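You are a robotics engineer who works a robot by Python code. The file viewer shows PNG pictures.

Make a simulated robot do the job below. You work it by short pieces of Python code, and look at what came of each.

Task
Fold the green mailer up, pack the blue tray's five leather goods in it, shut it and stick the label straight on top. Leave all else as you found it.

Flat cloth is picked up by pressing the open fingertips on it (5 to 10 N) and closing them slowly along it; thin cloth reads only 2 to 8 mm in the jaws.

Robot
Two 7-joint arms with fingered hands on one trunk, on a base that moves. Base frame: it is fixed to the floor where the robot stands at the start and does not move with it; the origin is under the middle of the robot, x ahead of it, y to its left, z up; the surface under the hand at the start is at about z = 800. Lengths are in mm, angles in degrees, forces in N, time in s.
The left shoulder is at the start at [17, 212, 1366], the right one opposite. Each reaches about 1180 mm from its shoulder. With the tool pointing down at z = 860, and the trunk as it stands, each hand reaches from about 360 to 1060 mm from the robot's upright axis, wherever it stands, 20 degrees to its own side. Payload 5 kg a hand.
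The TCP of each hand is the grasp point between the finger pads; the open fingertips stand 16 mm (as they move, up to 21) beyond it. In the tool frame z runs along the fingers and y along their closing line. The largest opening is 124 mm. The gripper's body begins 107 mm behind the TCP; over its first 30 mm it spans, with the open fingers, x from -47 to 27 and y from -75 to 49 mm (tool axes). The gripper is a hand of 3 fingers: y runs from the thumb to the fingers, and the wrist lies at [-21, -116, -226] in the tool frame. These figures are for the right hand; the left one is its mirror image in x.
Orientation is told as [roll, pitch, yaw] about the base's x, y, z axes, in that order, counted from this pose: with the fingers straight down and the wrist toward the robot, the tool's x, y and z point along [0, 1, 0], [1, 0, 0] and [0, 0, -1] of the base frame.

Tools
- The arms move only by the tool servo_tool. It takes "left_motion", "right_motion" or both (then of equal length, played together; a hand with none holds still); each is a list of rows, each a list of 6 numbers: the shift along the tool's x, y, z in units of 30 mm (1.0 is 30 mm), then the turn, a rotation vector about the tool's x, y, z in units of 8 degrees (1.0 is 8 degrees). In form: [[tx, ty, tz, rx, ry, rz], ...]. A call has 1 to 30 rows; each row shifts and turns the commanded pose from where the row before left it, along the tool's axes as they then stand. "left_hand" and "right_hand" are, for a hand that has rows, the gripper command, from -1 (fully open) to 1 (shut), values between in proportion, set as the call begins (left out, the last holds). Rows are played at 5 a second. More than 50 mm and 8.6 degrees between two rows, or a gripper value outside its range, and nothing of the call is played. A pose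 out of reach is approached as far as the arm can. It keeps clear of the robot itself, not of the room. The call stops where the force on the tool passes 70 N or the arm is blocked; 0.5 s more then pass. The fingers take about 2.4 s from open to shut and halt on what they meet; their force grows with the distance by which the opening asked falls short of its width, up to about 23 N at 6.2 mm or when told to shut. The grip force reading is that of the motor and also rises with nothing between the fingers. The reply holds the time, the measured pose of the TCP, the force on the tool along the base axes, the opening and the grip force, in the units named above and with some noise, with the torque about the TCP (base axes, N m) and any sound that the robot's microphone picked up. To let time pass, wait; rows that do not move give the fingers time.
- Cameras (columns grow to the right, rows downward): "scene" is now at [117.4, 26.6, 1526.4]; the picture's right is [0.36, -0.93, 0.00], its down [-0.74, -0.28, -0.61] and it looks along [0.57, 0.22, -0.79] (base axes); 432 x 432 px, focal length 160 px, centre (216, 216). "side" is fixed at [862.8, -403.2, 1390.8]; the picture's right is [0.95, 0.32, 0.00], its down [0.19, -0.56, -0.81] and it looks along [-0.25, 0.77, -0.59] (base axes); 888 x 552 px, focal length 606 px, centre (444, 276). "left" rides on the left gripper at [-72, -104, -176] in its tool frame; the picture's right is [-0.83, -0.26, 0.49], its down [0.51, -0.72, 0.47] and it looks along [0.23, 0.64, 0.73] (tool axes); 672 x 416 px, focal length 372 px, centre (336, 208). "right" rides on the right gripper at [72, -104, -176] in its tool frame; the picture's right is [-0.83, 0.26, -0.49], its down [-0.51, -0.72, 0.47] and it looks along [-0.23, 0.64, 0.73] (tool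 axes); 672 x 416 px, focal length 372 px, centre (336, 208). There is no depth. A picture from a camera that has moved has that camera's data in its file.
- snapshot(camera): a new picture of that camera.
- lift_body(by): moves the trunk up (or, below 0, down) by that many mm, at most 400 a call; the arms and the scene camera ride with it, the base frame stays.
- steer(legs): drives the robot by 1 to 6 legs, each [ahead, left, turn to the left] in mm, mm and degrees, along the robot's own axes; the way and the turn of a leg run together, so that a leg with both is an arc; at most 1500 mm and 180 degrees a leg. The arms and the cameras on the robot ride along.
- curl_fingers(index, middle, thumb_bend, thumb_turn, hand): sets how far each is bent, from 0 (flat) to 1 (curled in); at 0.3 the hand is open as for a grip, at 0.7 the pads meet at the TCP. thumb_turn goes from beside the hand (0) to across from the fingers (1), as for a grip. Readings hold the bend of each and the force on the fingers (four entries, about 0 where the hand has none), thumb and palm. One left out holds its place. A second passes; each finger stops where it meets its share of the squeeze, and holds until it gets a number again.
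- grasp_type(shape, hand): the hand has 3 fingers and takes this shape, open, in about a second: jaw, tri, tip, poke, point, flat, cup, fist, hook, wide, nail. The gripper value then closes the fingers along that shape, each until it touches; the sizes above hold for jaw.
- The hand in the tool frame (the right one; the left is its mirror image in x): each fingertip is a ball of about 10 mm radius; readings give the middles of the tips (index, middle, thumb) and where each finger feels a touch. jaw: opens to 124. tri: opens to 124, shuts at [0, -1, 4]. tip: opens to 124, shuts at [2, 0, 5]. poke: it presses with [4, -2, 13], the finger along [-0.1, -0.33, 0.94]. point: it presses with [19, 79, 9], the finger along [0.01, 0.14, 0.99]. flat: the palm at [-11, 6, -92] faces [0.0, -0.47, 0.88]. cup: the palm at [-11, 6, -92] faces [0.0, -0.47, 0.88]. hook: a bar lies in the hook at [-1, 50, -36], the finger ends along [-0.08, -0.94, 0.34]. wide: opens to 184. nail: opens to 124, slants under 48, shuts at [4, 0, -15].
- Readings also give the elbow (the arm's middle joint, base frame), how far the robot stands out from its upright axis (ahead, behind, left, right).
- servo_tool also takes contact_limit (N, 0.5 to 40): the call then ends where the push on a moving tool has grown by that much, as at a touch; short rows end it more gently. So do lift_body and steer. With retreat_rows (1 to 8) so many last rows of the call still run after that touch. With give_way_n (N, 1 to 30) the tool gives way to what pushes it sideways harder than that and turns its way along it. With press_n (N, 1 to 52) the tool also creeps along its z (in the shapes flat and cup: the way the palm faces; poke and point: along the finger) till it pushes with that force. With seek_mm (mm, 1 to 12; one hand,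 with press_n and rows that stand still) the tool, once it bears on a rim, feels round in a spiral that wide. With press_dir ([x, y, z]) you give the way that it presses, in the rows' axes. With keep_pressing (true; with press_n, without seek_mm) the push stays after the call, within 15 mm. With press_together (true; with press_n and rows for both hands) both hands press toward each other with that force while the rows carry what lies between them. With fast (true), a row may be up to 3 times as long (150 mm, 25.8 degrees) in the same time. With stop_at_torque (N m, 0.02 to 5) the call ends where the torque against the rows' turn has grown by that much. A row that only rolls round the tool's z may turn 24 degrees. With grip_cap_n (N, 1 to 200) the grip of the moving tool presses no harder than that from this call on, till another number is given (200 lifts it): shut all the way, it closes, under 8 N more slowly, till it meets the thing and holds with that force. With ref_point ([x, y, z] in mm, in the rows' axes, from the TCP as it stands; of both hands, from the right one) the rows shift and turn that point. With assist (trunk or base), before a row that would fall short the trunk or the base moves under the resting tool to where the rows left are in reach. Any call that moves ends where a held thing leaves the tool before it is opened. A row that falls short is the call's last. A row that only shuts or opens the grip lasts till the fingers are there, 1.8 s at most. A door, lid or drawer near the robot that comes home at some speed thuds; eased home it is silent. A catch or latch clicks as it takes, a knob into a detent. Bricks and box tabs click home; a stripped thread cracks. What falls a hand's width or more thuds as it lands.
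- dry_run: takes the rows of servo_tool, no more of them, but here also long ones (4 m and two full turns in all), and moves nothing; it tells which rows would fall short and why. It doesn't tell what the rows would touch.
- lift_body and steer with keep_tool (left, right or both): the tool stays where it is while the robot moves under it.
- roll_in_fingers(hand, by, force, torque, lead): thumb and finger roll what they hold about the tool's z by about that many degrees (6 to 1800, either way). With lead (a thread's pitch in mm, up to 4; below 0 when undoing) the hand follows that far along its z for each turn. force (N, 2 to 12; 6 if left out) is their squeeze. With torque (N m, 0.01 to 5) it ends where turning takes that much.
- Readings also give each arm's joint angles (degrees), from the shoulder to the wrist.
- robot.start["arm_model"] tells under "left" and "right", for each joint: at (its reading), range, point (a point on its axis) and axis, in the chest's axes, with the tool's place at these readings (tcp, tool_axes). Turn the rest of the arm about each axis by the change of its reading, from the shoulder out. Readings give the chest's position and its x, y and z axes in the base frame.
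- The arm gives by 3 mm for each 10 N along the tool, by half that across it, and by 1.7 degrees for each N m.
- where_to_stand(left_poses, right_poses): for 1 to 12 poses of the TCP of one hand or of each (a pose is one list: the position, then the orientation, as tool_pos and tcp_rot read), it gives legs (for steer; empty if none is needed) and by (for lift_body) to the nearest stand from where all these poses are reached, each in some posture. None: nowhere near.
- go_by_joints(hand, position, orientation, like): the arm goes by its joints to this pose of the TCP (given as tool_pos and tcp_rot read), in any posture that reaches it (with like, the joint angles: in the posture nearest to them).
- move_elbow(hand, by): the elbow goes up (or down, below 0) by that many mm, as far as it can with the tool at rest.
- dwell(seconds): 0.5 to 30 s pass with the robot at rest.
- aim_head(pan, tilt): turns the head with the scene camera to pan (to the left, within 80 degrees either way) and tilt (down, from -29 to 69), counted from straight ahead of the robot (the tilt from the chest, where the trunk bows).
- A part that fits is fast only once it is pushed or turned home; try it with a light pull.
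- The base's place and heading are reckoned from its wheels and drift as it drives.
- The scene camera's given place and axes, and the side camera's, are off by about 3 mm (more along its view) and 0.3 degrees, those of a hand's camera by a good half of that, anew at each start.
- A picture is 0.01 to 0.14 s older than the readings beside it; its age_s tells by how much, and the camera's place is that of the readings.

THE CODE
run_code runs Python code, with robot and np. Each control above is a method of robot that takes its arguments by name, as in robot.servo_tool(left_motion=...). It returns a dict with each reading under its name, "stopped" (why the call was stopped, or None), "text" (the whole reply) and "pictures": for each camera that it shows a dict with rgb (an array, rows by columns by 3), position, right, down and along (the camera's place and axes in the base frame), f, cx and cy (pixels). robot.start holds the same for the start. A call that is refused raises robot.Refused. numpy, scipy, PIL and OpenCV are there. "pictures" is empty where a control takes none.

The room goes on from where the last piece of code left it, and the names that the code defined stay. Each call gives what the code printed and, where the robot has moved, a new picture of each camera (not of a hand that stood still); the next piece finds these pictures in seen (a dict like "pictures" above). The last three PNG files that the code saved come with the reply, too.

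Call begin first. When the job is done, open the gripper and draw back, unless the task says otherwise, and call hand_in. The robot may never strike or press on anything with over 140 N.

Request:
begin()

```text
The code runs in /workdir/runs/start0.
time_s: 0.0
left_tool_pos: [613.2, 388.4, 1018.8]
left_tcp_rot: [0.1, -0.1, 0.1]
left_ft_force: [-0.3, -0.4, 0.7]
left_moment: [0.0, 0.03, 0.02]
left_finger_gap: 123.4
left_finger_force: 0.0
left_shape: jaw
left_bend: [0.3, 0.3, 0.3, 0.97]
left_finger forces: [0.0, 0.1, 0.1, 0.0, 0.0, 0.1]
left_fingertips: [[-9.4, 70.8, 4.2], [15.3, 71.0, 5.6], [0.2, -72.1, 1.6]]
left_joint angles: [27.1, 59.7, -15.9, 118.3, 45.2, -74.8, 33.5]
left_elbow: [122.6, 619.7, 1136.4]
right_tool_pos: [598.9, -45.7, 978.3]
right_tcp_rot: [0.0, 0.0, -0.1]
right_ft_force: [0.1, 0.6, -0.1]
right_moment: [0.02, -0.01, 0.02]
right_finger_gap: 123.6
right_finger_force: 0.2
right_shape: jaw
right_bend: [0.3, 0.3, 0.3, 0.97]
right_finger forces: [0.0, 0.0, 0.0, 0.0, 0.0, 0.0]
right_fingertips: [[8.9, 71.1, 4.4], [-16.4, 71.5, 5.2], [0.5, -72.1, 2.4]]
right_joint angles: [42.6, 26.7, -44.5, 121.2, 15.3, -98.2, 51.0]
right_elbow: [273.2, -405.1, 1007.0]
trunk travel left (down, up): [-549.0, 14.0]
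robot x, y, heading: [2.3, 2.5, 0.2]
stands out: [709.0, 260.0, 716.0, 495.0]
chest position: [-3.6, 0.1, 1369.3]
chest axes: [[0.984, 0.0, -0.1782], [0.0, 1.0, 0.0], [0.1782, 0.0, 0.984]]
head pan, tilt: [20.9, 52.5]
at 0 s; pictures: scene, right, left, side
```

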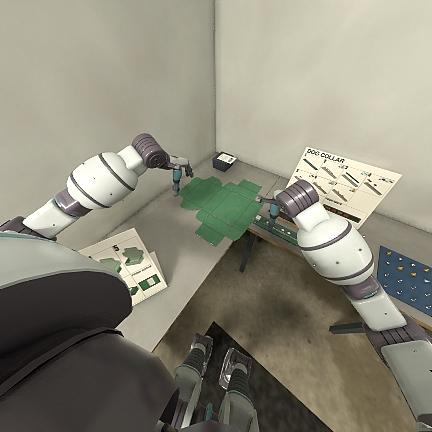

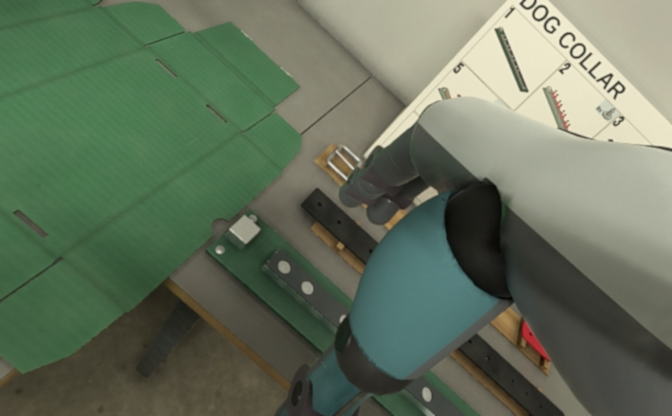

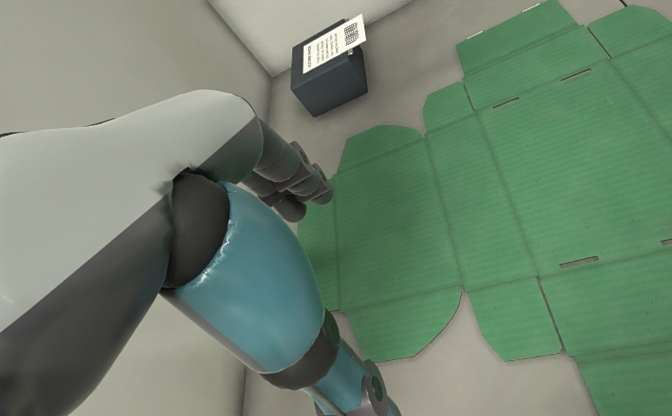

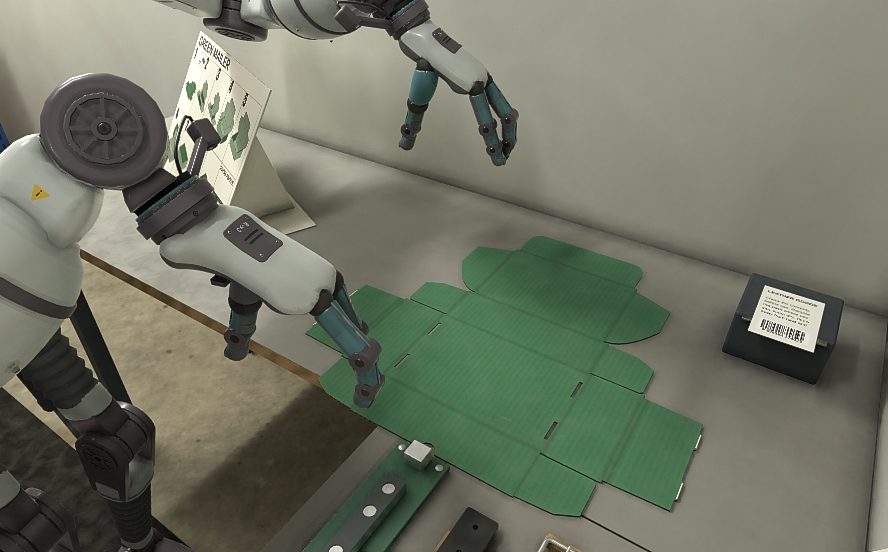

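```python
import numpy as np, cv2
from PIL import Image
print(robot.start.keys())
for k,p in robot.start['pictures'].items():
    print(k,{a:(b if a!='rgb' else b.shape) for a,b in p.items()})
print(robot.start['arm_model'])
def save(p,name,scale=2,crop=None):
    im=p['rgb'] if isinstance(p,dict) else p
    im=np.asarray(im)
    if crop: im=im[crop[1]:crop[3],crop[0]:crop[2]]
    im=cv2.resize(im,None,fx=scale,fy=scale,interpolation=cv2.INTER_CUBIC)
    Image.fromarray(im).save(name)
save(robot.start['pictures']['scene'],'a.png',3)
save(robot.start['pictures']['side'],'b.png',2)
```

```text
dict_keys(['stopped', 'text', 'time_s', 'left_tool_pos', 'left_tcp_rot', 'left_ft_force', 'left_moment', 'left_finger_gap', 'left_finger_force', 'left_shape', 'left_bend', 'left_finger forces', 'left_fingertips', 'left_joint angles', 'left_elbow', 'right_tool_pos', 'right_tcp_rot', 'right_ft_force', 'right_moment', 'right_finger_gap', 'right_finger_force', 'right_shape', 'right_bend', 'right_finger forces', 'right_fingertips', 'right_joint angles', 'right_elbow', 'trunk travel left (down, up)', 'robot x, y, heading', 'stands out', 'chest position', 'chest axes', 'head pan, tilt', 'pictures', 'arm_model'])
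scene {'position': array([ 117.4,   26.6, 1526.4]), 'right': array([ 0.3569, -0.9342,  0.    ]), 'down': array([-0.741 , -0.2831, -0.6089]), 'along': array([ 0.5688,  0.2173, -0.7932]), 'f': 160.5, 'cx': 216.0, 'cy': 216.0, 'age_s': 0.024, 'rgb': (432, 432, 3)}
right {'position': array([ 493.8,   26.9, 1154.8]), 'right': array([ 0.2627, -0.8302,  0.4917]), 'down': array([-0.7202, -0.5079, -0.4727]), 'along': array([ 0.6421, -0.2299, -0.7312]), 'f': 371.6, 'cx': 336.0, 'cy': 208.0, 'age_s': 0.039, 'rgb': (416, 672, 3)}
left {'position': array([ 507.7,  314.7, 1193.5]), 'right': array([-0.2613, -0.8309, -0.4912]), 'down': array([-0.7215,  0.5061, -0.4726]), 'along': array([ 0.6413,  0.2308, -0.7317]), 'f': 371.6, 'cx': 336.0, 'cy': 208.0, 'age_s': 0.041, 'rgb': (416, 672, 3)}
side {'position': array([ 862.8, -403.2, 1390.8]), 'right': array([0.949 , 0.3152, 0.    ]), 'down': array([ 0.1854, -0.5581, -0.8088]), 'along': array([-0.2549,  0.7676, -0.5881]), 'f': 606.3, 'cx': 444.0, 'cy': 276.0, 'age_s': 0.025, 'rgb': (552, 888, 3)}
{'left': {'at': [27.1, 59.67, -15.91, 118.35, 45.19, -74.82, 33.46], 'range': [[-66.0, 170.0], [-23.0, 147.0], [-147.0, 147.0], [2.0, 144.0], [-164.0, 164.0], [-115.0, 115.0], [-172.0, 172.0]], 'point': [[20.0, 127.9, 0.0], [20.0, 211.7, 0.0], [53.0, 335.6, -64.5], [164.6, 619.7, -206.9], [292.8, 569.5, -158.8], [514.7, 409.8, -34.6], [555.1, 409.8, -71.9]], 'axis': [[0.0, -1.0, 0.0], [0.8902, 0.0, 0.4555], [-0.23, -0.8631, 0.4495], [0.134, -0.4856, -0.8638], [-0.7391, 0.5317, -0.4136], [-0.3739, -0.8346, -0.4046], [-0.7343, -0.0002, 0.6788]], 'slides': [False, False, False, False, False, False, False], 'tcp': [668.8, 388.5, -235.9], 'tool_axes': [[-0.0005, 1.0, -0.0003], [0.984, 0.0005, 0.1779], [0.1779, -0.0002, -0.984]]}, 'right': {'at': [42.55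, 26.68, -44.54, 121.19, 15.32, -98.2, 50.95], 'range': [[-66.0, 170.0], [-23.0, 147.0], [-147.0, 147.0], [2.0, 144.0], [-164.0, 164.0], [-115.0, 115.0], [-172.0, 172.0]], 'point': [[20.0, -128.0, 0.0], [20.0, -211.7, 0.0], [106.7, -276.2, -94.5], [335.6, -404.0, -305.9], [412.9, -297.6, -243.1], [508.5, -66.7, -76.5], [548.9, -66.7, -113.8]], 'axis': [[0.0, -1.0, 0.0], [-0.7366, 0.0, -0.6763], [0.6043, -0.449, -0.6582], [0.3002, -0.6369, 0.7101], [0.3185, 0.7687, 0.5547], [0.5271, -0.63, 0.5703], [0.7344, 0.0, -0.6787]], 'slides': [False, False, False, False, False, False, False], 'tcp': [662.6, -45.4, -277.8], 'tool_axes': [[0.0, 1.0, 0.0001], [0.984, 0.0, 0.178], [0.178, 0.0001, -0.984]]}}
at 0 s; pictures: a.png, b.png
```

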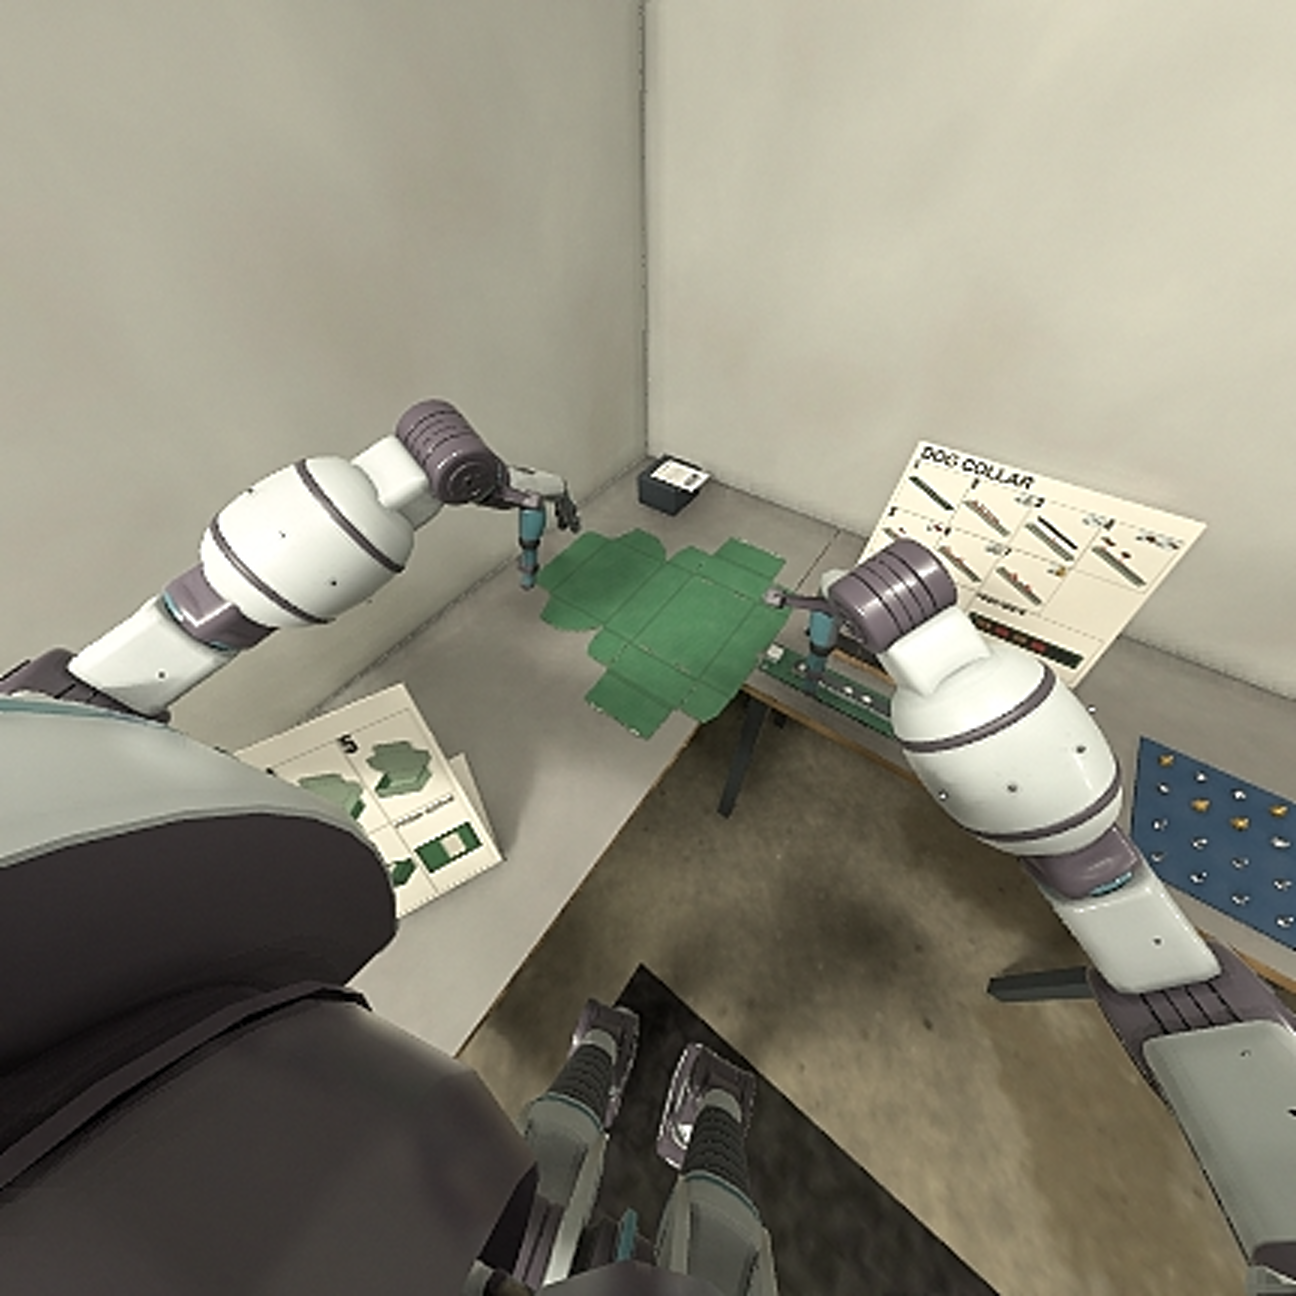

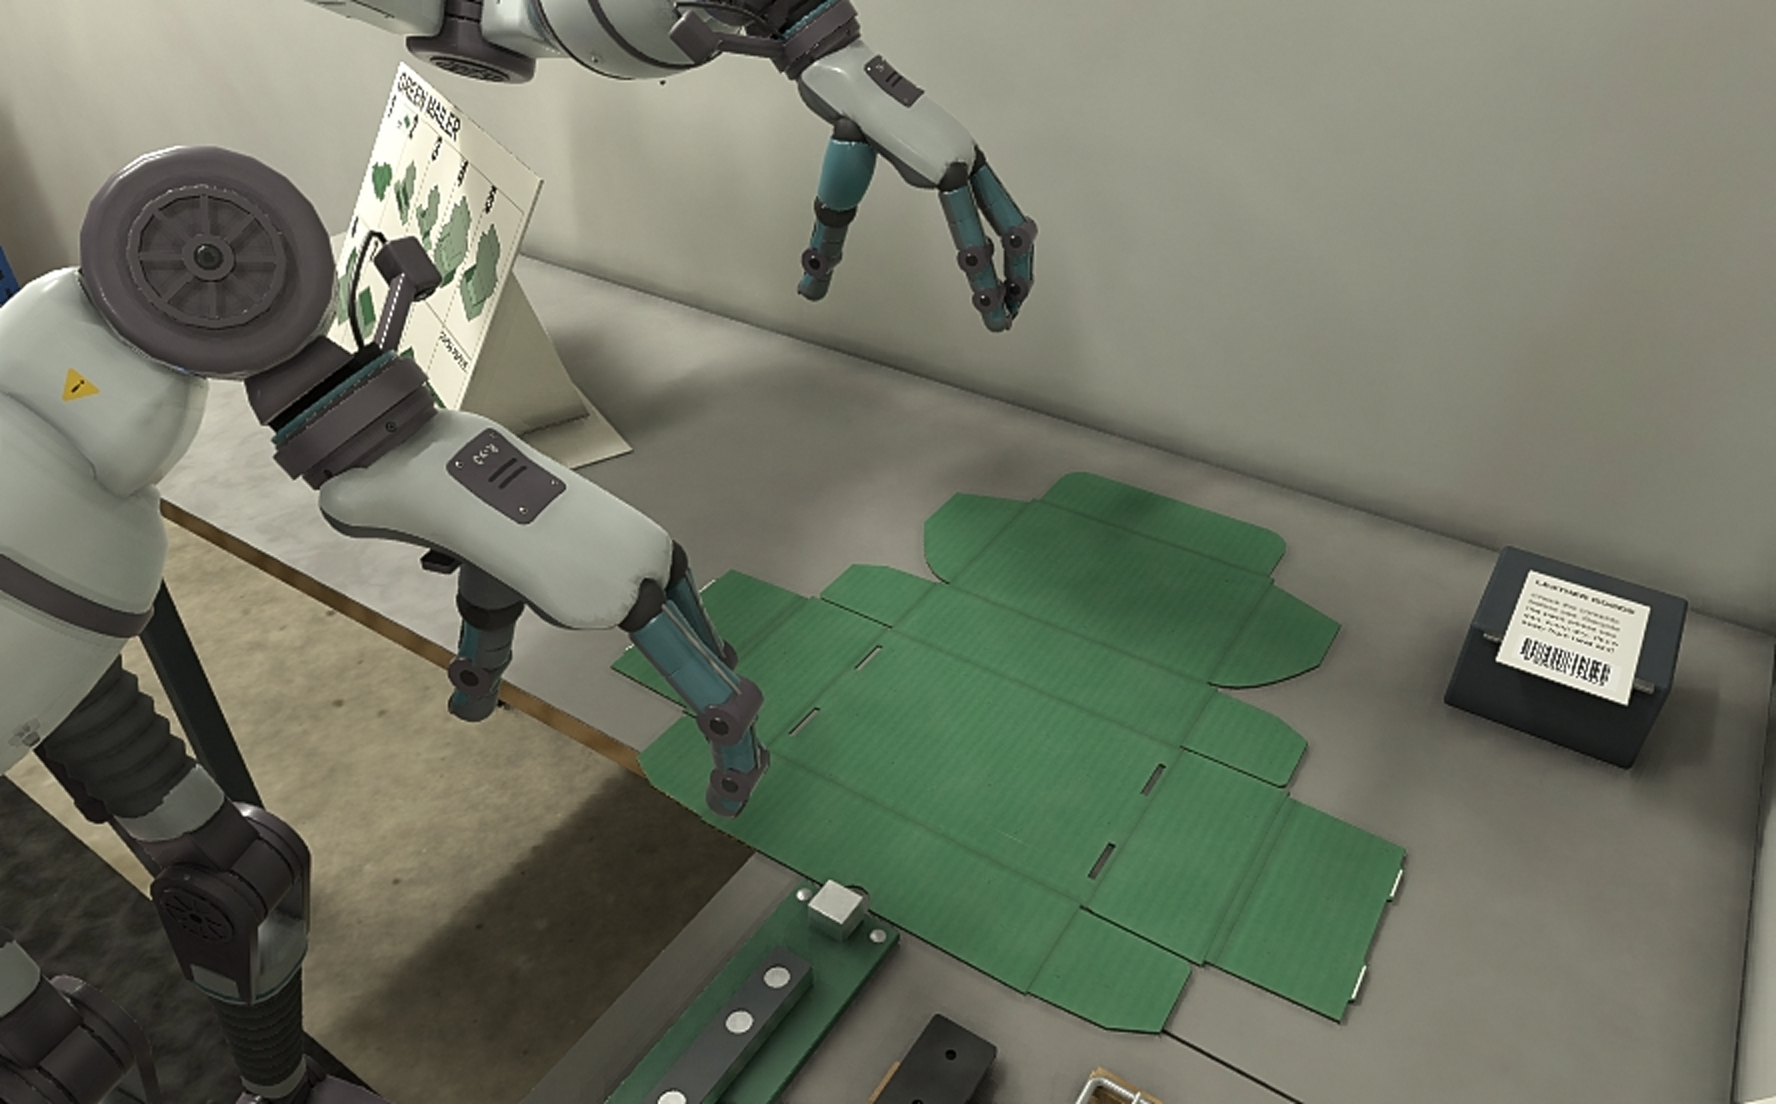

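```python
ims=[]
for pan,tilt in [(80,40),(-70,40),(0,30)]:
    r=robot.aim_head(pan=pan,tilt=tilt)
    p=r['pictures'].get('scene') or robot.snapshot(camera='scene')['pictures']['scene']
    ims.append(p)
    save(p,f'h{len(ims)}.png',2.5)
print(r['text'])
```

```text
time_s: 6.2
left_tool_pos: [613.2, 388.4, 1018.9]
left_tcp_rot: [0.1, -0.1, 0.1]
left_ft_force: [-0.1, 0.4, -0.3]
left_moment: [0.01, -0.01, -0.01]
left_finger_gap: 123.4
left_finger_force: 0.2
left_shape: jaw
left_bend: [0.3, 0.3, 0.3, 0.97]
left_finger forces: [0.0, 0.0, 0.0, 0.1, 0.0, 0.0]
left_fingertips: [[-9.4, 70.8, 4.2], [15.3, 71.0, 5.6], [0.2, -72.1, 1.6]]
left_joint angles: [27.1, 59.7, -15.9, 118.3, 45.2, -74.8, 33.5]
left_elbow: [122.6, 619.7, 1136.4]
right_tool_pos: [598.9, -45.7, 978.3]
right_tcp_rot: [0.0, 0.0, -0.1]
right_ft_force: [-0.2, -0.1, -0.3]
right_moment: [0.03, 0.02, 0.02]
right_finger_gap: 123.6
right_finger_force: 0.0
right_shape: jaw
right_bend: [0.3, 0.3, 0.3, 0.97]
right_finger forces: [0.0, 0.1, 0.0, 0.0, 0.0, 0.0]
right_fingertips: [[8.9, 71.1, 4.4], [-16.4, 71.5, 5.2], [0.5, -72.1, 2.4]]
right_joint angles: [42.6, 26.7, -44.5, 121.2, 15.3, -98.2, 51.0]
right_elbow: [273.2, -405.1, 1007.0]
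trunk travel left (down, up): [-549.0, 14.0]
robot x, y, heading: [2.3, 2.5, 0.2]
stands out: [709.0, 260.0, 716.0, 495.0]
chest position: [-3.6, 0.1, 1369.3]
chest axes: [[0.984, 0.0, -0.1782], [0.0, 1.0, 0.0], [0.1782, 0.0, 0.984]]
head pan, tilt: [-0.1, 30.0]
at 6 s; pictures: scene, side, h1.png, h2.png, h3.png
```

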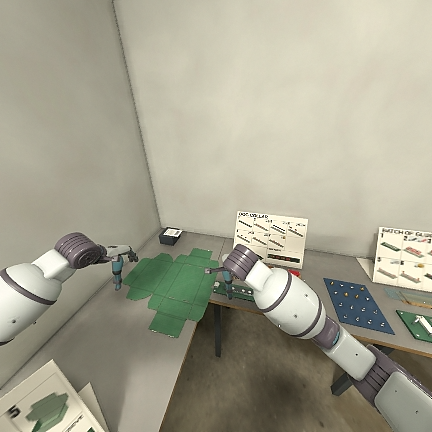

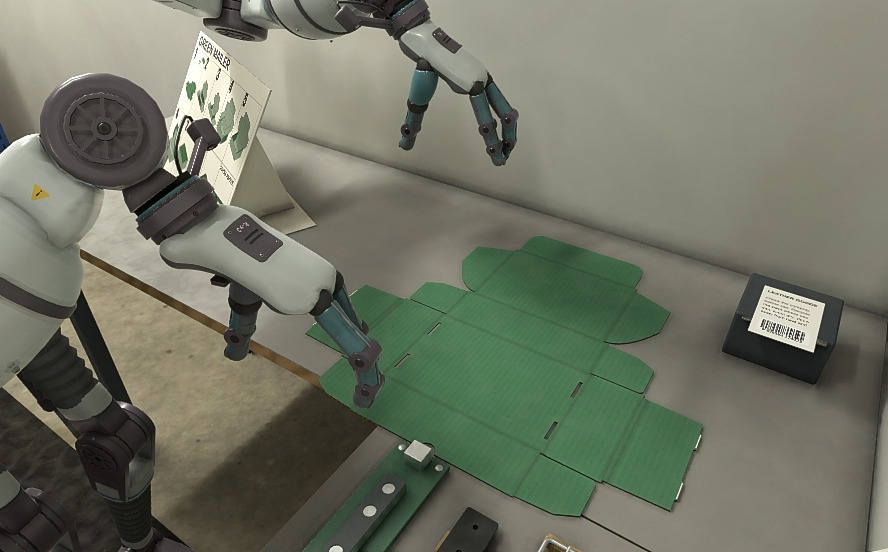

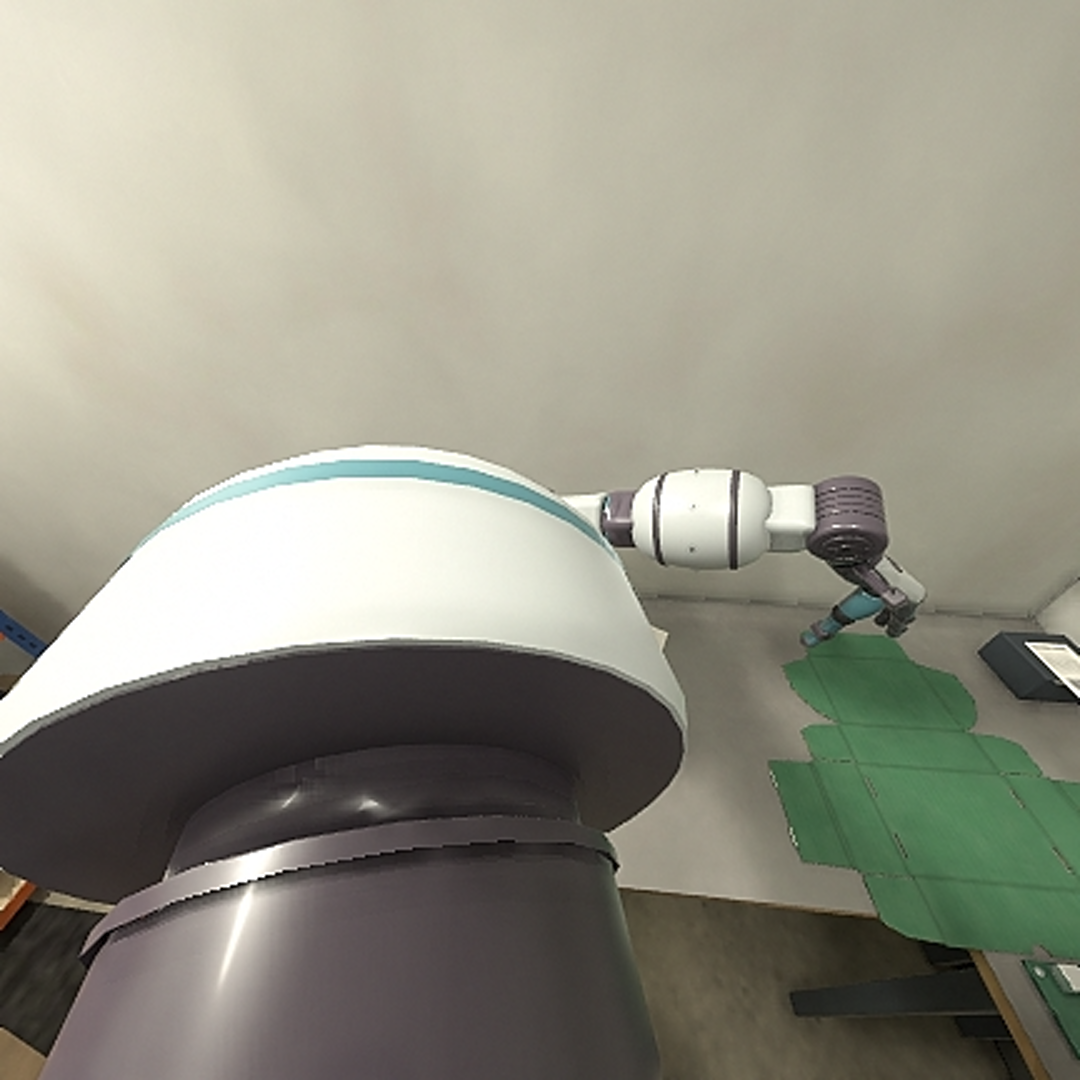

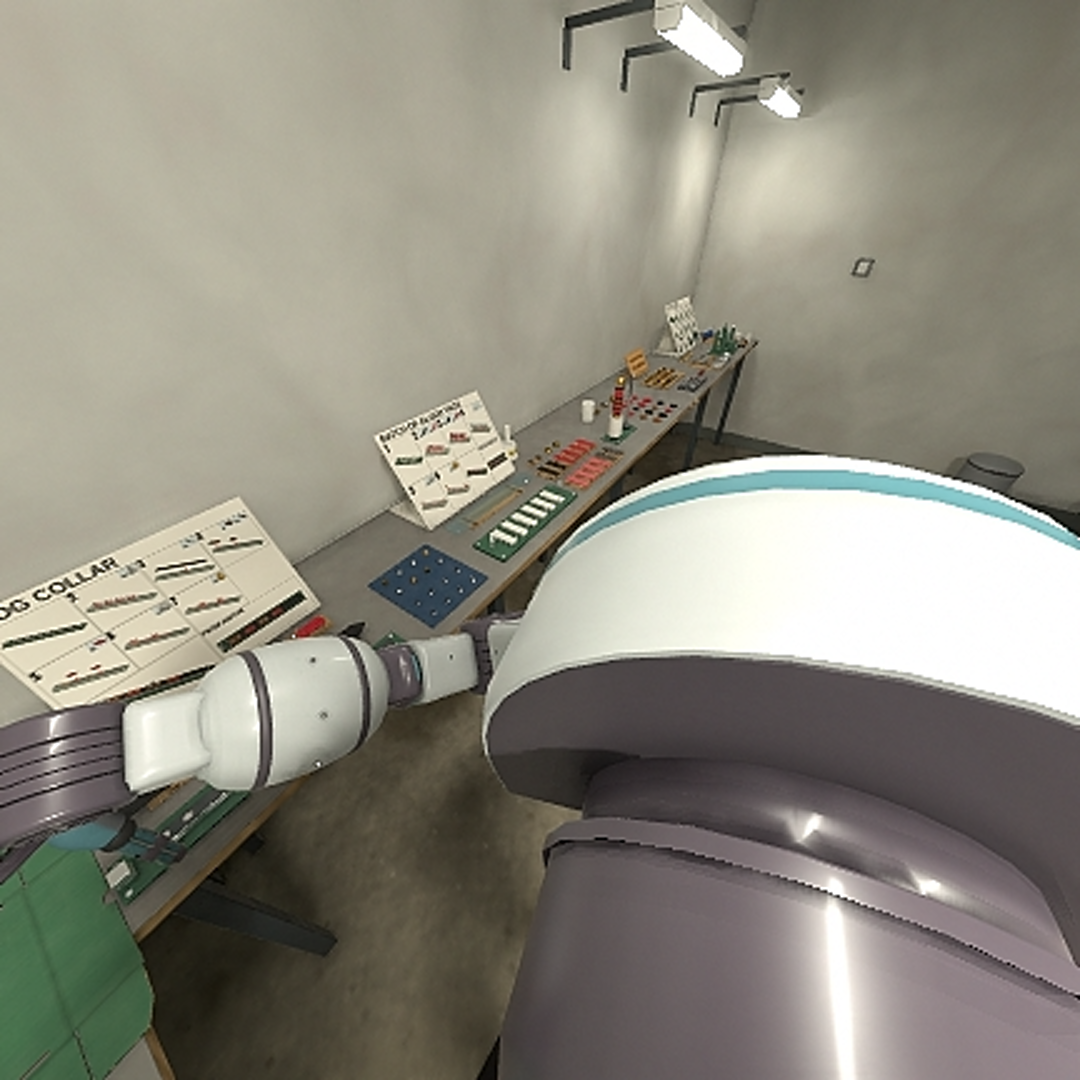

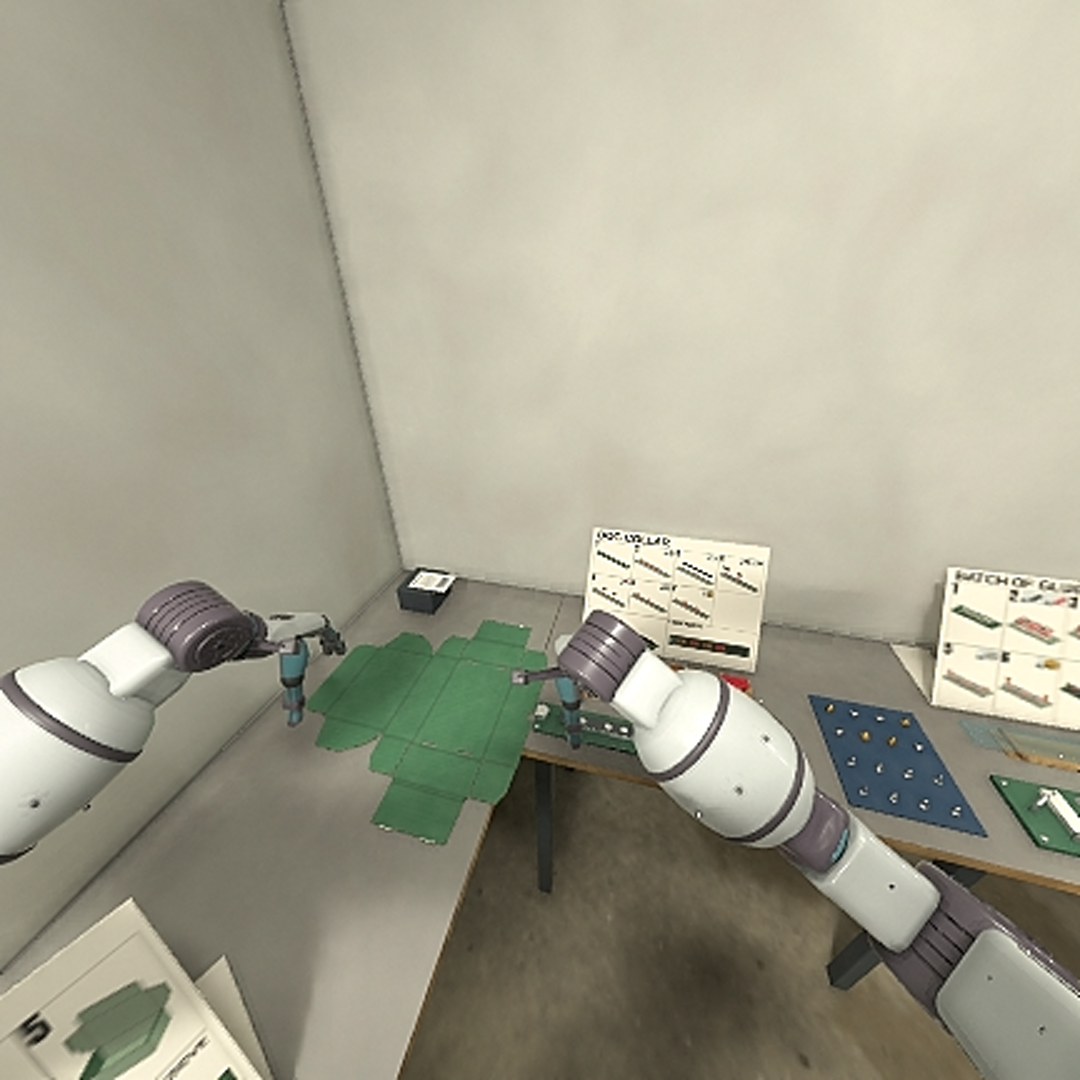

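```python
lib = r'''
import numpy as np, cv2, time
from PIL import Image
from scipy.spatial.transform import Rotation as Rot, Slerp
R0=np.array([[0,1,0],[1,0,0],[0,0,-1.]]).T
def rpy2R(rpy): return Rot.from_euler('xyz',rpy,degrees=True).as_matrix()@R0
def R2rpy(R): return Rot.from_matrix(R@R0.T).as_euler('xyz',degrees=True)
def proj(p,X):
    X=np.asarray(X,float); d=X-p['position']
    z=d@p['along']
    return np.stack([p['cx']+p['f']*(d@p['right'])/z, p['cy']+p['f']*(d@p['down'])/z],-1)
def ray(p,u,v):
    d=p['along']+p['right']*(u-p['cx'])/p['f']+p['down']*(v-p['cy'])/p['f']
    return np.array(p['position']),d/np.linalg.norm(d)
def hit(p,u,v,z=800):
    o,d=ray(p,u,v); return o+d*(z-o[2])/d[2]
def hitplane(p,u,v,P,n):
    o,d=ray(p,u,v); n=np.asarray(n,float); return o+d*((np.asarray(P)-o)@n)/(d@n)
def tri(*obs):
    A=np.zeros((3,3));b=np.zeros(3)
    for p,u,v in obs:
        o,d=ray(p,u,v);M=np.eye(3)-np.outer(d,d);A+=M;b+=M@o
    X=np.linalg.solve(A,b)
    return X,[float(np.linalg.norm(np.cross(X-ray(p,u,v)[0],ray(p,u,v)[1]))) for p,u,v in obs]
def save(p,name,scale=2,crop=None):
    im=p['rgb'] if isinstance(p,dict) else p
    im=np.asarray(im)
    if crop: im=im[crop[1]:crop[3],crop[0]:crop[2]]
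    im=cv2.resize(im,None,fx=scale,fy=scale,interpolation=cv2.INTER_CUBIC)
    Image.fromarray(im).save(name)
def rect(p,x0,x1,y0,y1,z=800,s=2,grid=50,name=None):
    # x to the right, y up
    xs=np.arange(x0,x1,1/s); ys=np.arange(y1,y0,-1/s)
    X,Y=np.meshgrid(xs,ys); P=np.stack([X,Y,np.full_like(X,z)],-1)
    uv=proj(p,P).astype(np.float32)-0.5
    bad=((P-p['position'])@p['along'])<=0
    im=cv2.remap(np.asarray(p['rgb']),uv[...,0],uv[...,1],cv2.INTER_CUBIC)
    im[bad]=0
    if grid:
        for x in range(int(np.ceil(x0/grid))*grid,int(x1),grid):
            u=int(round((x-x0)*s)); cv2.putText(im,str(x),(u+2,12),0,0.4,(255,255,0),1)
            for y in range(int(np.ceil(y0/grid))*grid,int(y1),grid):
                v=int(round((y1-y)*s)); cv2.drawMarker(im,(u,v),(255,255,0),cv2.MARKER_CROSS,7,1)
        for y in range(int(np.ceil(y0/grid))*grid,int(y1),grid):
            v=int(round((y1-y)*s)); cv2.putText(im,str(y),(2,v-2),0,0.4,(255,255,0),1)
    if name: Image.fromarray(im).save(name)
    return im
'''
open('lib.py','w').write(lib); exec(lib)
side0=robot.start['pictures']['side']
rect(side0,300,1250,-50,750,z=802,s=1.6,name='a.png');
rect(robot.start['pictures']['left'],300,1250,-50,750,z=802,s=1.6,name='b.png');
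```

```text
at 6 s; pictures: a.png, b.png
```

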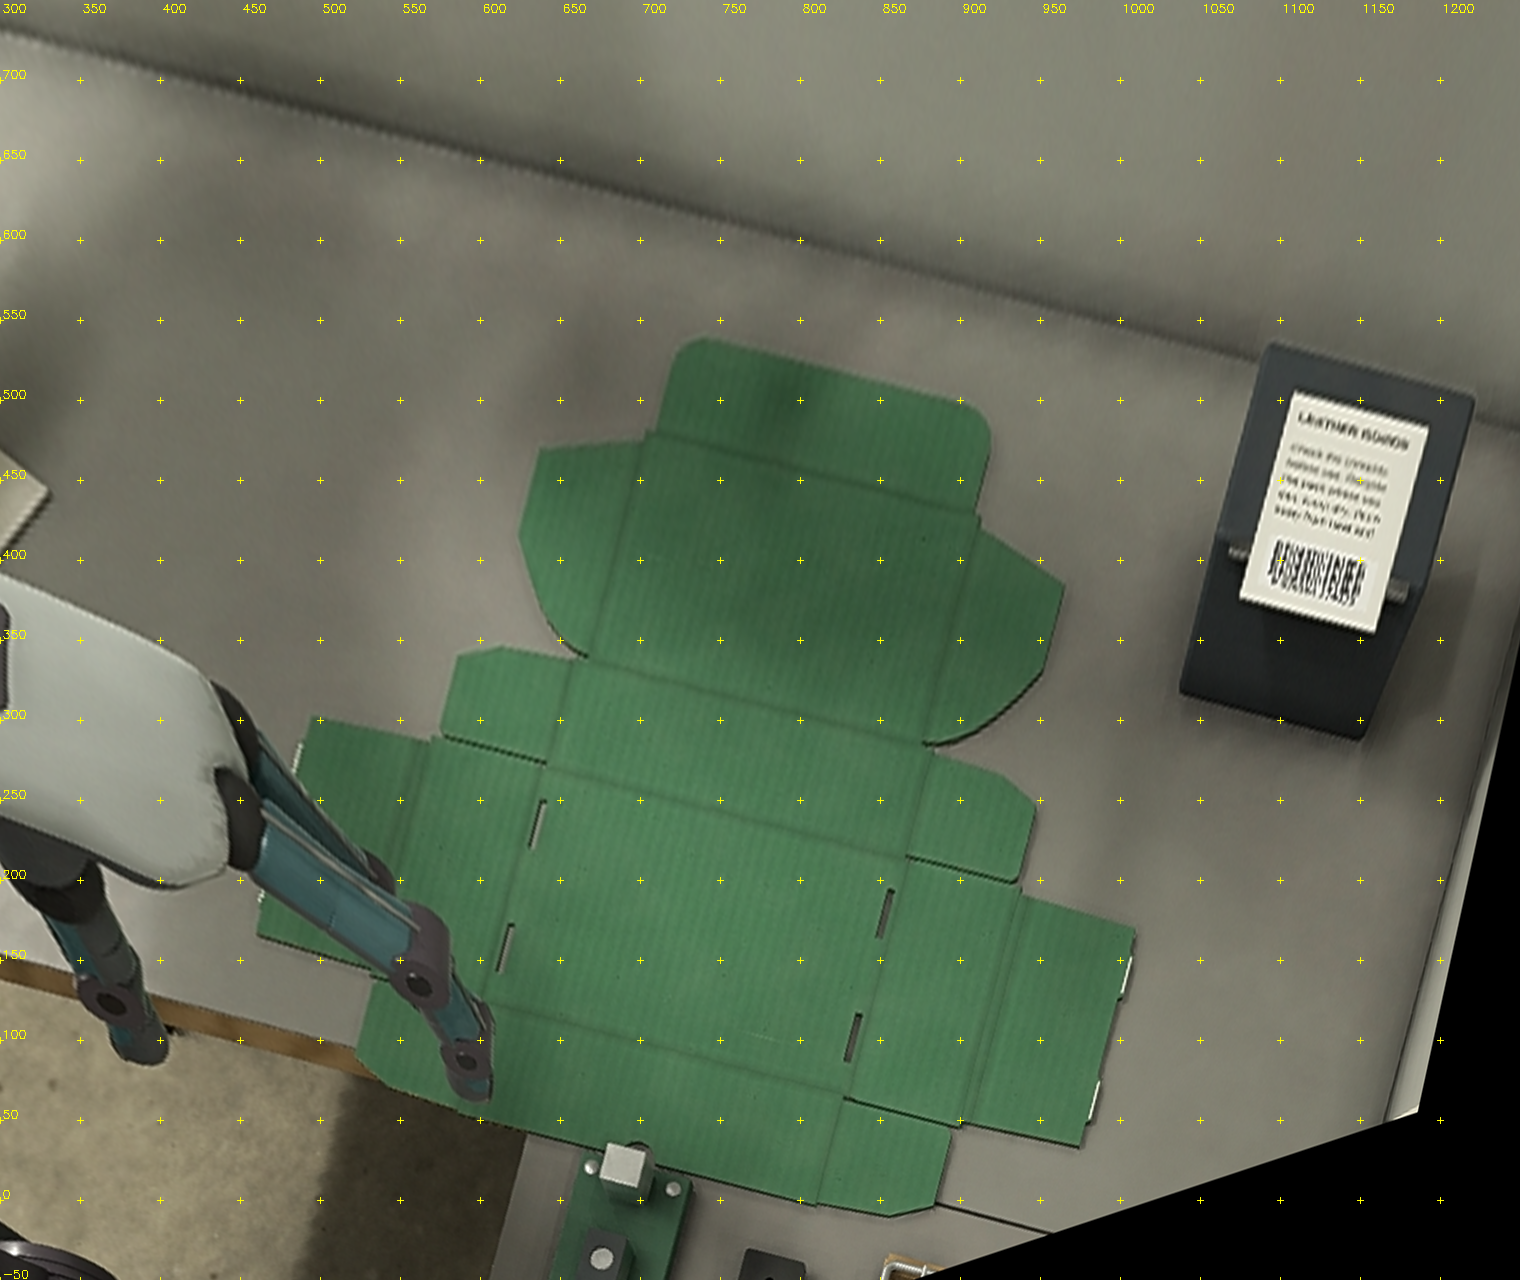

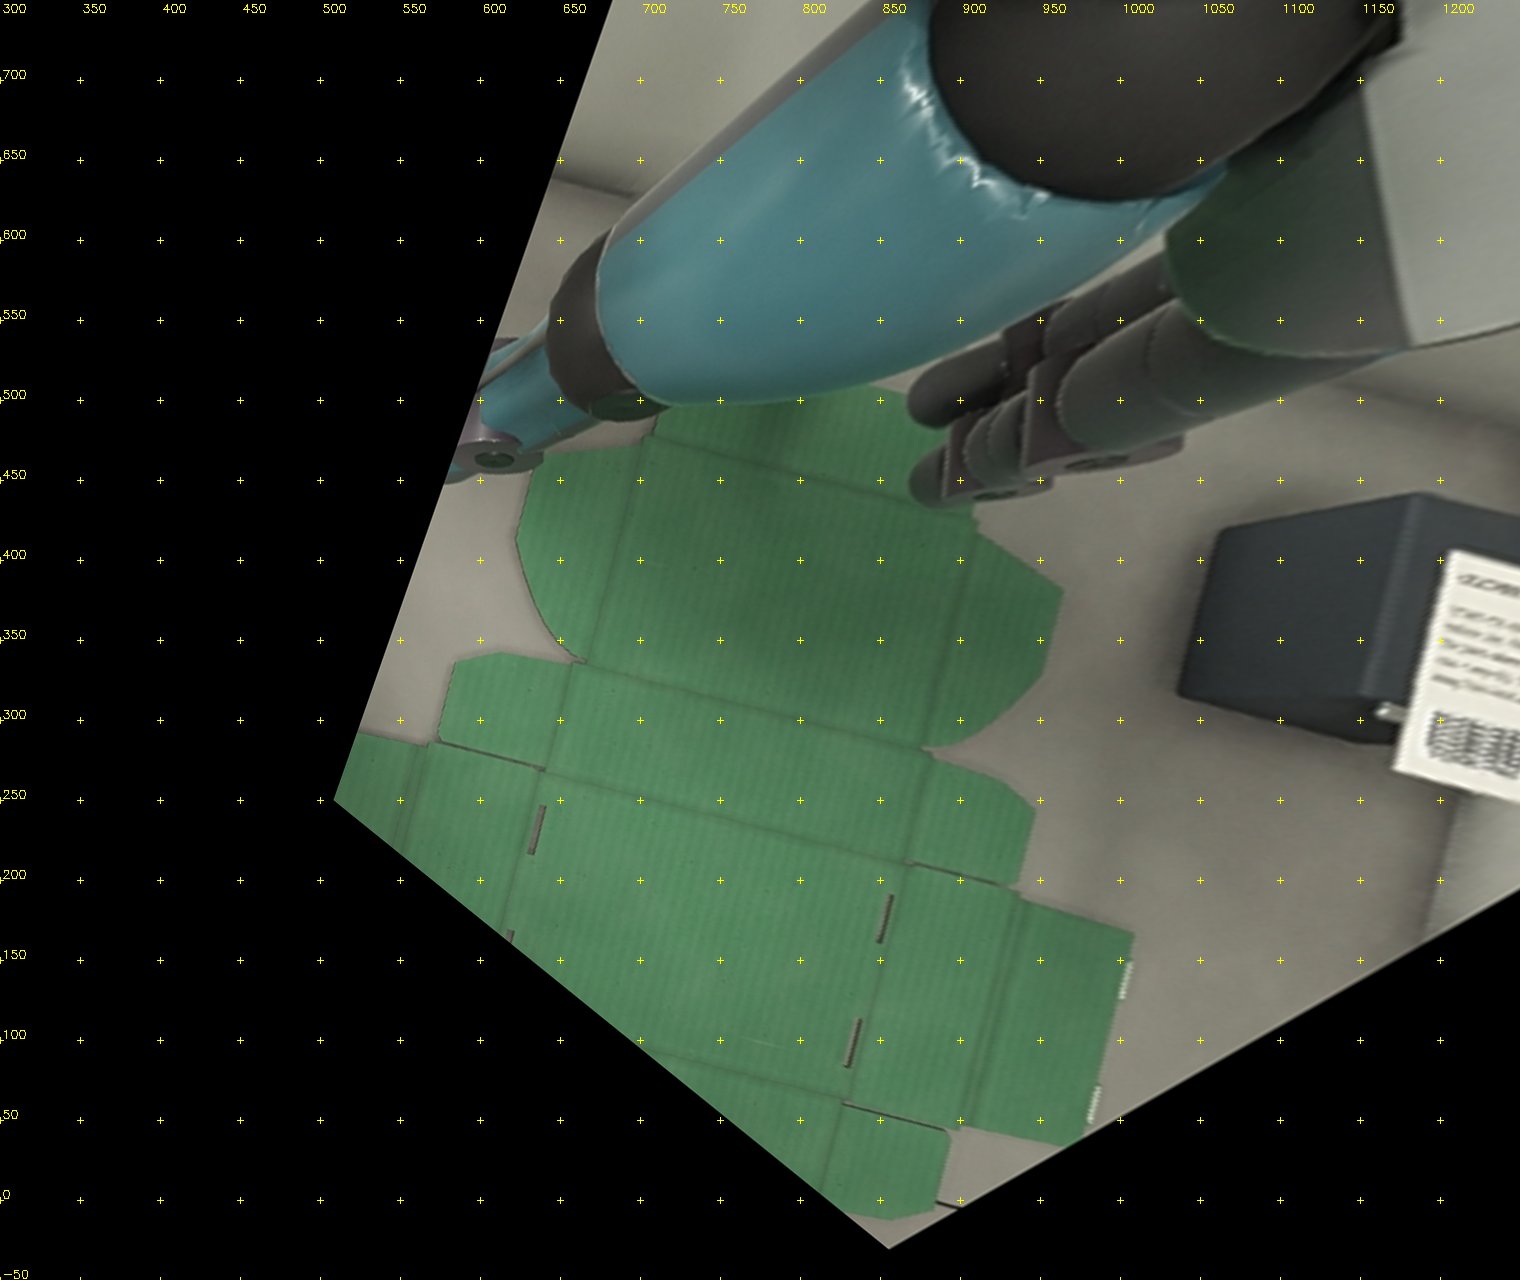

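```python
sc0=robot.start['pictures']['scene']; l0=robot.start['pictures']['left']
print('card top right',tri((side0,271.5,90),(sc0,135,228)))
print('card bottom right',hit(sc0,503/3,860/3,800))
print('card foot',hit(side0,316,226,800), hit(sc0,465/3,755/3,800))
print('label corners')
for a,b in [((765,285),(305,45)),((825,305),(362,13)),((814,352),(366,40)),((748,329),(303,73))]:
    print(tri((side0,*a),(l0,*b)))
lib2 = r'''
S={'r':robot.start}
def upd(r):
    if 'left_tool_pos' in r: S['r']=r
    return r
def pose(h):
    r=S['r']; return np.array(r[h+'_tool_pos'],float), rpy2R(r[h+'_tcp_rot'])
def rows_between(p0,Ra,p1,Rb,n):
    rv=Rot.from_matrix(Ra.T@Rb).as_rotvec()
    rows=[];Rc=Ra
    for i in range(n):
        dp=Rc.T@((p1-p0)/n)
        rows.append([*(dp/30),*(np.degrees(rv/n)/8)])
        Rc=Rc@Rot.from_rotvec(rv/n).as_matrix()
    return rows
def nsteps(p0,Ra,p1,Rb,step,astep):
    a=np.degrees(Rot.from_matrix(Ra.T@Rb).magnitude())
    return max(1,int(np.ceil(np.linalg.norm(p1-p0)/step-1e-6)),int(np.ceil(a/astep-1e-6)))
def brief(r,hands=('left','right')):
    s=f"t={r['time_s']} stopped={r['stopped']}"
    for h in hands:
        s+=f"\n  {h}: pos={r[h+'_tool_pos']} rot={r[h+'_tcp_rot']} F={r[h+'_ft_force']} gap={r[h+'_finger_gap']} ff={r.get(h+'_finger forces')} J={r[h+'_joint angles']} elb={r[h+'_elbow']}"
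    print(s)
'''
open('lib2.py','w').write(lib2); exec(lib2)
upd(r);
```

```text
card top right (array([ 305.88838446,  402.00192292, 1063.09266101]), [5.970031976155514, 5.97003197615525])
card bottom right [209.84626469 282.5704383  800.        ]
card foot [329.63097635 443.31942753 800.        ] [327.44646839 425.15146526 800.        ]
label corners
(array([1070.11249054,  356.25922463,  907.73501452]), [8.17523417773949, 8.175234177739732])
(array([1105.60373071,  270.42670438,  912.51294035]), [27.054940227138882, 27.054940227139234])
(array([1124.27431222,  278.93490565,  846.01130003]), [14.975379359742902, 14.975379359742886])
(array([1081.04795515,  375.41670122,  842.42054734]), [31.69445252748749, 31.694452527487492])
at 6 s; pictures: none, as the robot has not moved
```

```python
lib3 = r'''
def plan(h,way,step=30,astep=6,start=None):
    p,R=start if start is not None else pose(h)
    rows=[]
    for w in way:
        p1=np.array(w[0],float) if w[0] is not None else p
        R1=w[1] if w[1] is not None else R
        if np.ndim(R1)==1: R1=rpy2R(R1)
        n=w[2] if len(w)>2 else nsteps(p,R,p1,R1,step,astep)
        rows+=rows_between(p,R,p1,R1,n); p,R=p1,R1
    return rows
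def move(left=None,right=None,step=30,astep=6,quiet=False,pad=0,**kw):
    # left/right: (pos,rot) ; straight line
    tg={h:w for h,w in (('left',left),('right',right)) if w is not None}
    n=1
    for h,w in tg.items():
        p,R=pose(h); p1=p if w[0] is None else np.array(w[0],float); R1=R if w[1] is None else (rpy2R(w[1]) if np.ndim(w[1])==1 else w[1])
        tg[h]=(p1,R1); n=max(n,nsteps(p,R,p1,R1,step,astep))
    rows={h:plan(h,[(w[0],w[1],n)])+[[0]*6]*pad for h,w in tg.items()}
    return play(rows,quiet=quiet,**kw)
def play(rows,quiet=False,**kw):
    n=len(next(iter(rows.values())))
    for i in range(0,n,30):
        a={h+'_motion':[list(map(float,x)) for x in v[i:i+30]] for h,v in rows.items()}
        r=upd(robot.servo_tool(**a,**kw))
        if r['stopped']: break
    if not quiet: brief(r,tuple(rows))
    return r
def dry(left=None,right=None):
    a={}
    for h,w in (('left',left),('right',right)):
        if w is not None: a[h+'_motion']=[list(map(float,x)) for x in plan(h,w,step=100,astep=20)]
    r=robot.dry_run(**a); print(r['text']); return r
def snap(c): return robot.snapshot(camera=c)['pictures'][c]
'''
open('lib3.py','w').write(lib3); exec(lib3)
dry(left=[((520,250,1180),(0,-20,0))]); dry(right=[((520,-200,1180),(0,-20,0))])
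r=move(left=((520,250,1180),(0,-20,0)),right=((520,-200,1180),(0,-20,0)))
print(r['text'])
```

```text
left hand would fall short: row 3 (row 3: joint 4 at its end (1 is at the shoulder); short by 39.0 mm and 3.0 degrees; the last pose is in reach with the trunk moved by -300.0 mm; with assist the robot looks for a place from which the rows are in reach)
left fingertips at the last pose, as now bent (base frame): [[588.0, 241.0, 1200.0], [588.0, 266.0, 1199.0], [453.0, 251.0, 1154.0]]
right hand would fall short: row 3 (row 3: joint 4 at its end (1 is at the shoulder); short by 62.0 mm and 4.0 degrees; the last pose is in reach with the trunk moved by -300.0 mm; with assist the robot looks for a place from which the rows are in reach)
right fingertips at the last pose, as now bent (base frame): [[589.0, -191.0, 1201.0], [590.0, -216.0, 1200.0], [454.0, -200.0, 1154.0]]
t=8.3 stopped=None
  left: pos=[536.5, 274.3, 1154.0] rot=[-0.1, -16.5, -0.3] F=[0.3, 1.3, -0.6] gap=123.4 ff=[0.0, 0.0, 0.0, 0.0, 0.0, 0.0] J=[28.8, 58.5, -12.9, 143.8, 33.9, -85.4, 49.3] elb=[133.6, 613.1, 1133.5]
  right: pos=[540.7, -165.4, 1134.1] rot=[0.2, -15.5, 0.2] F=[-0.3, 0.1, 0.4] gap=123.6 ff=[0.0, 0.1, 0.0, 0.0, 0.0, 0.0] J=[40.3, 42.3, -30.1, 143.9, 20.7, -99.8, 50.7] elb=[226.4, -521.3, 1065.2]
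time_s: 8.3
left_tool_pos: [536.5, 274.3, 1154.0]
left_tcp_rot: [-0.1, -16.5, -0.3]
left_ft_force: [0.3, 1.3, -0.6]
left_moment: [-0.03, 0.01, 0.01]
left_finger_gap: 123.4
left_finger_force: 0.2
left_shape: jaw
left_bend: [0.3, 0.3, 0.3, 0.97]
left_finger forces: [0.0, 0.0, 0.0, 0.0, 0.0, 0.0]
left_fingertips: [[-9.4, 70.8, 4.2], [15.3, 71.0, 5.6], [0.2, -72.1, 1.6]]
left_joint angles: [28.8, 58.5, -12.9, 143.8, 33.9, -85.4, 49.3]
left_elbow: [133.6, 613.1, 1133.5]
left hand out of reach, approached as far as the arm can: row 8 (row 8: joint 4 at its end (1 is at the shoulder); short by 13.0 mm and 1.0 degrees)
right_tool_pos: [540.7, -165.4, 1134.1]
right_tcp_rot: [0.2, -15.5, 0.2]
right_ft_force: [-0.3, 0.1, 0.4]
right_moment: [-0.02, 0.02, -0.03]
right_finger_gap: 123.6
right_finger_force: 0.0
right_shape: jaw
right_bend: [0.3, 0.3, 0.3, 0.97]
right_finger forces: [0.0, 0.1, 0.0, 0.0, 0.0, 0.0]
right_fingertips: [[8.9, 71.1, 4.4], [-16.4, 71.5, 5.2], [0.5, -72.1, 2.4]]
right_joint angles: [40.3, 42.3, -30.1, 143.9, 20.7, -99.8, 50.7]
right_elbow: [226.4, -521.3, 1065.2]
right hand out of reach, approached as far as the arm can: row 8 (row 8: joint 4 at its end (1 is at the shoulder); short by 30.0 mm and 2.0 degrees)
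left joints allow a turn about the tool's z of: [250.0, 0.0]
right joints allow a turn about the tool's z of: [20.0, -260.0]
trunk travel left (down, up): [-549.0, 14.0]
robot x, y, heading: [2.4, 2.5, 0.2]
stands out: [628.0, 260.0, 710.0, 612.0]
chest position: [-2.6, 1.9, 1371.2]
chest axes: [[0.9838, 0.0, -0.1791], [0.0, 1.0, -0.0004], [0.1791, 0.0004, 0.9838]]
head pan, tilt: [-0.1, 30.0]
at 8 s; pictures: scene, right, left, side
```

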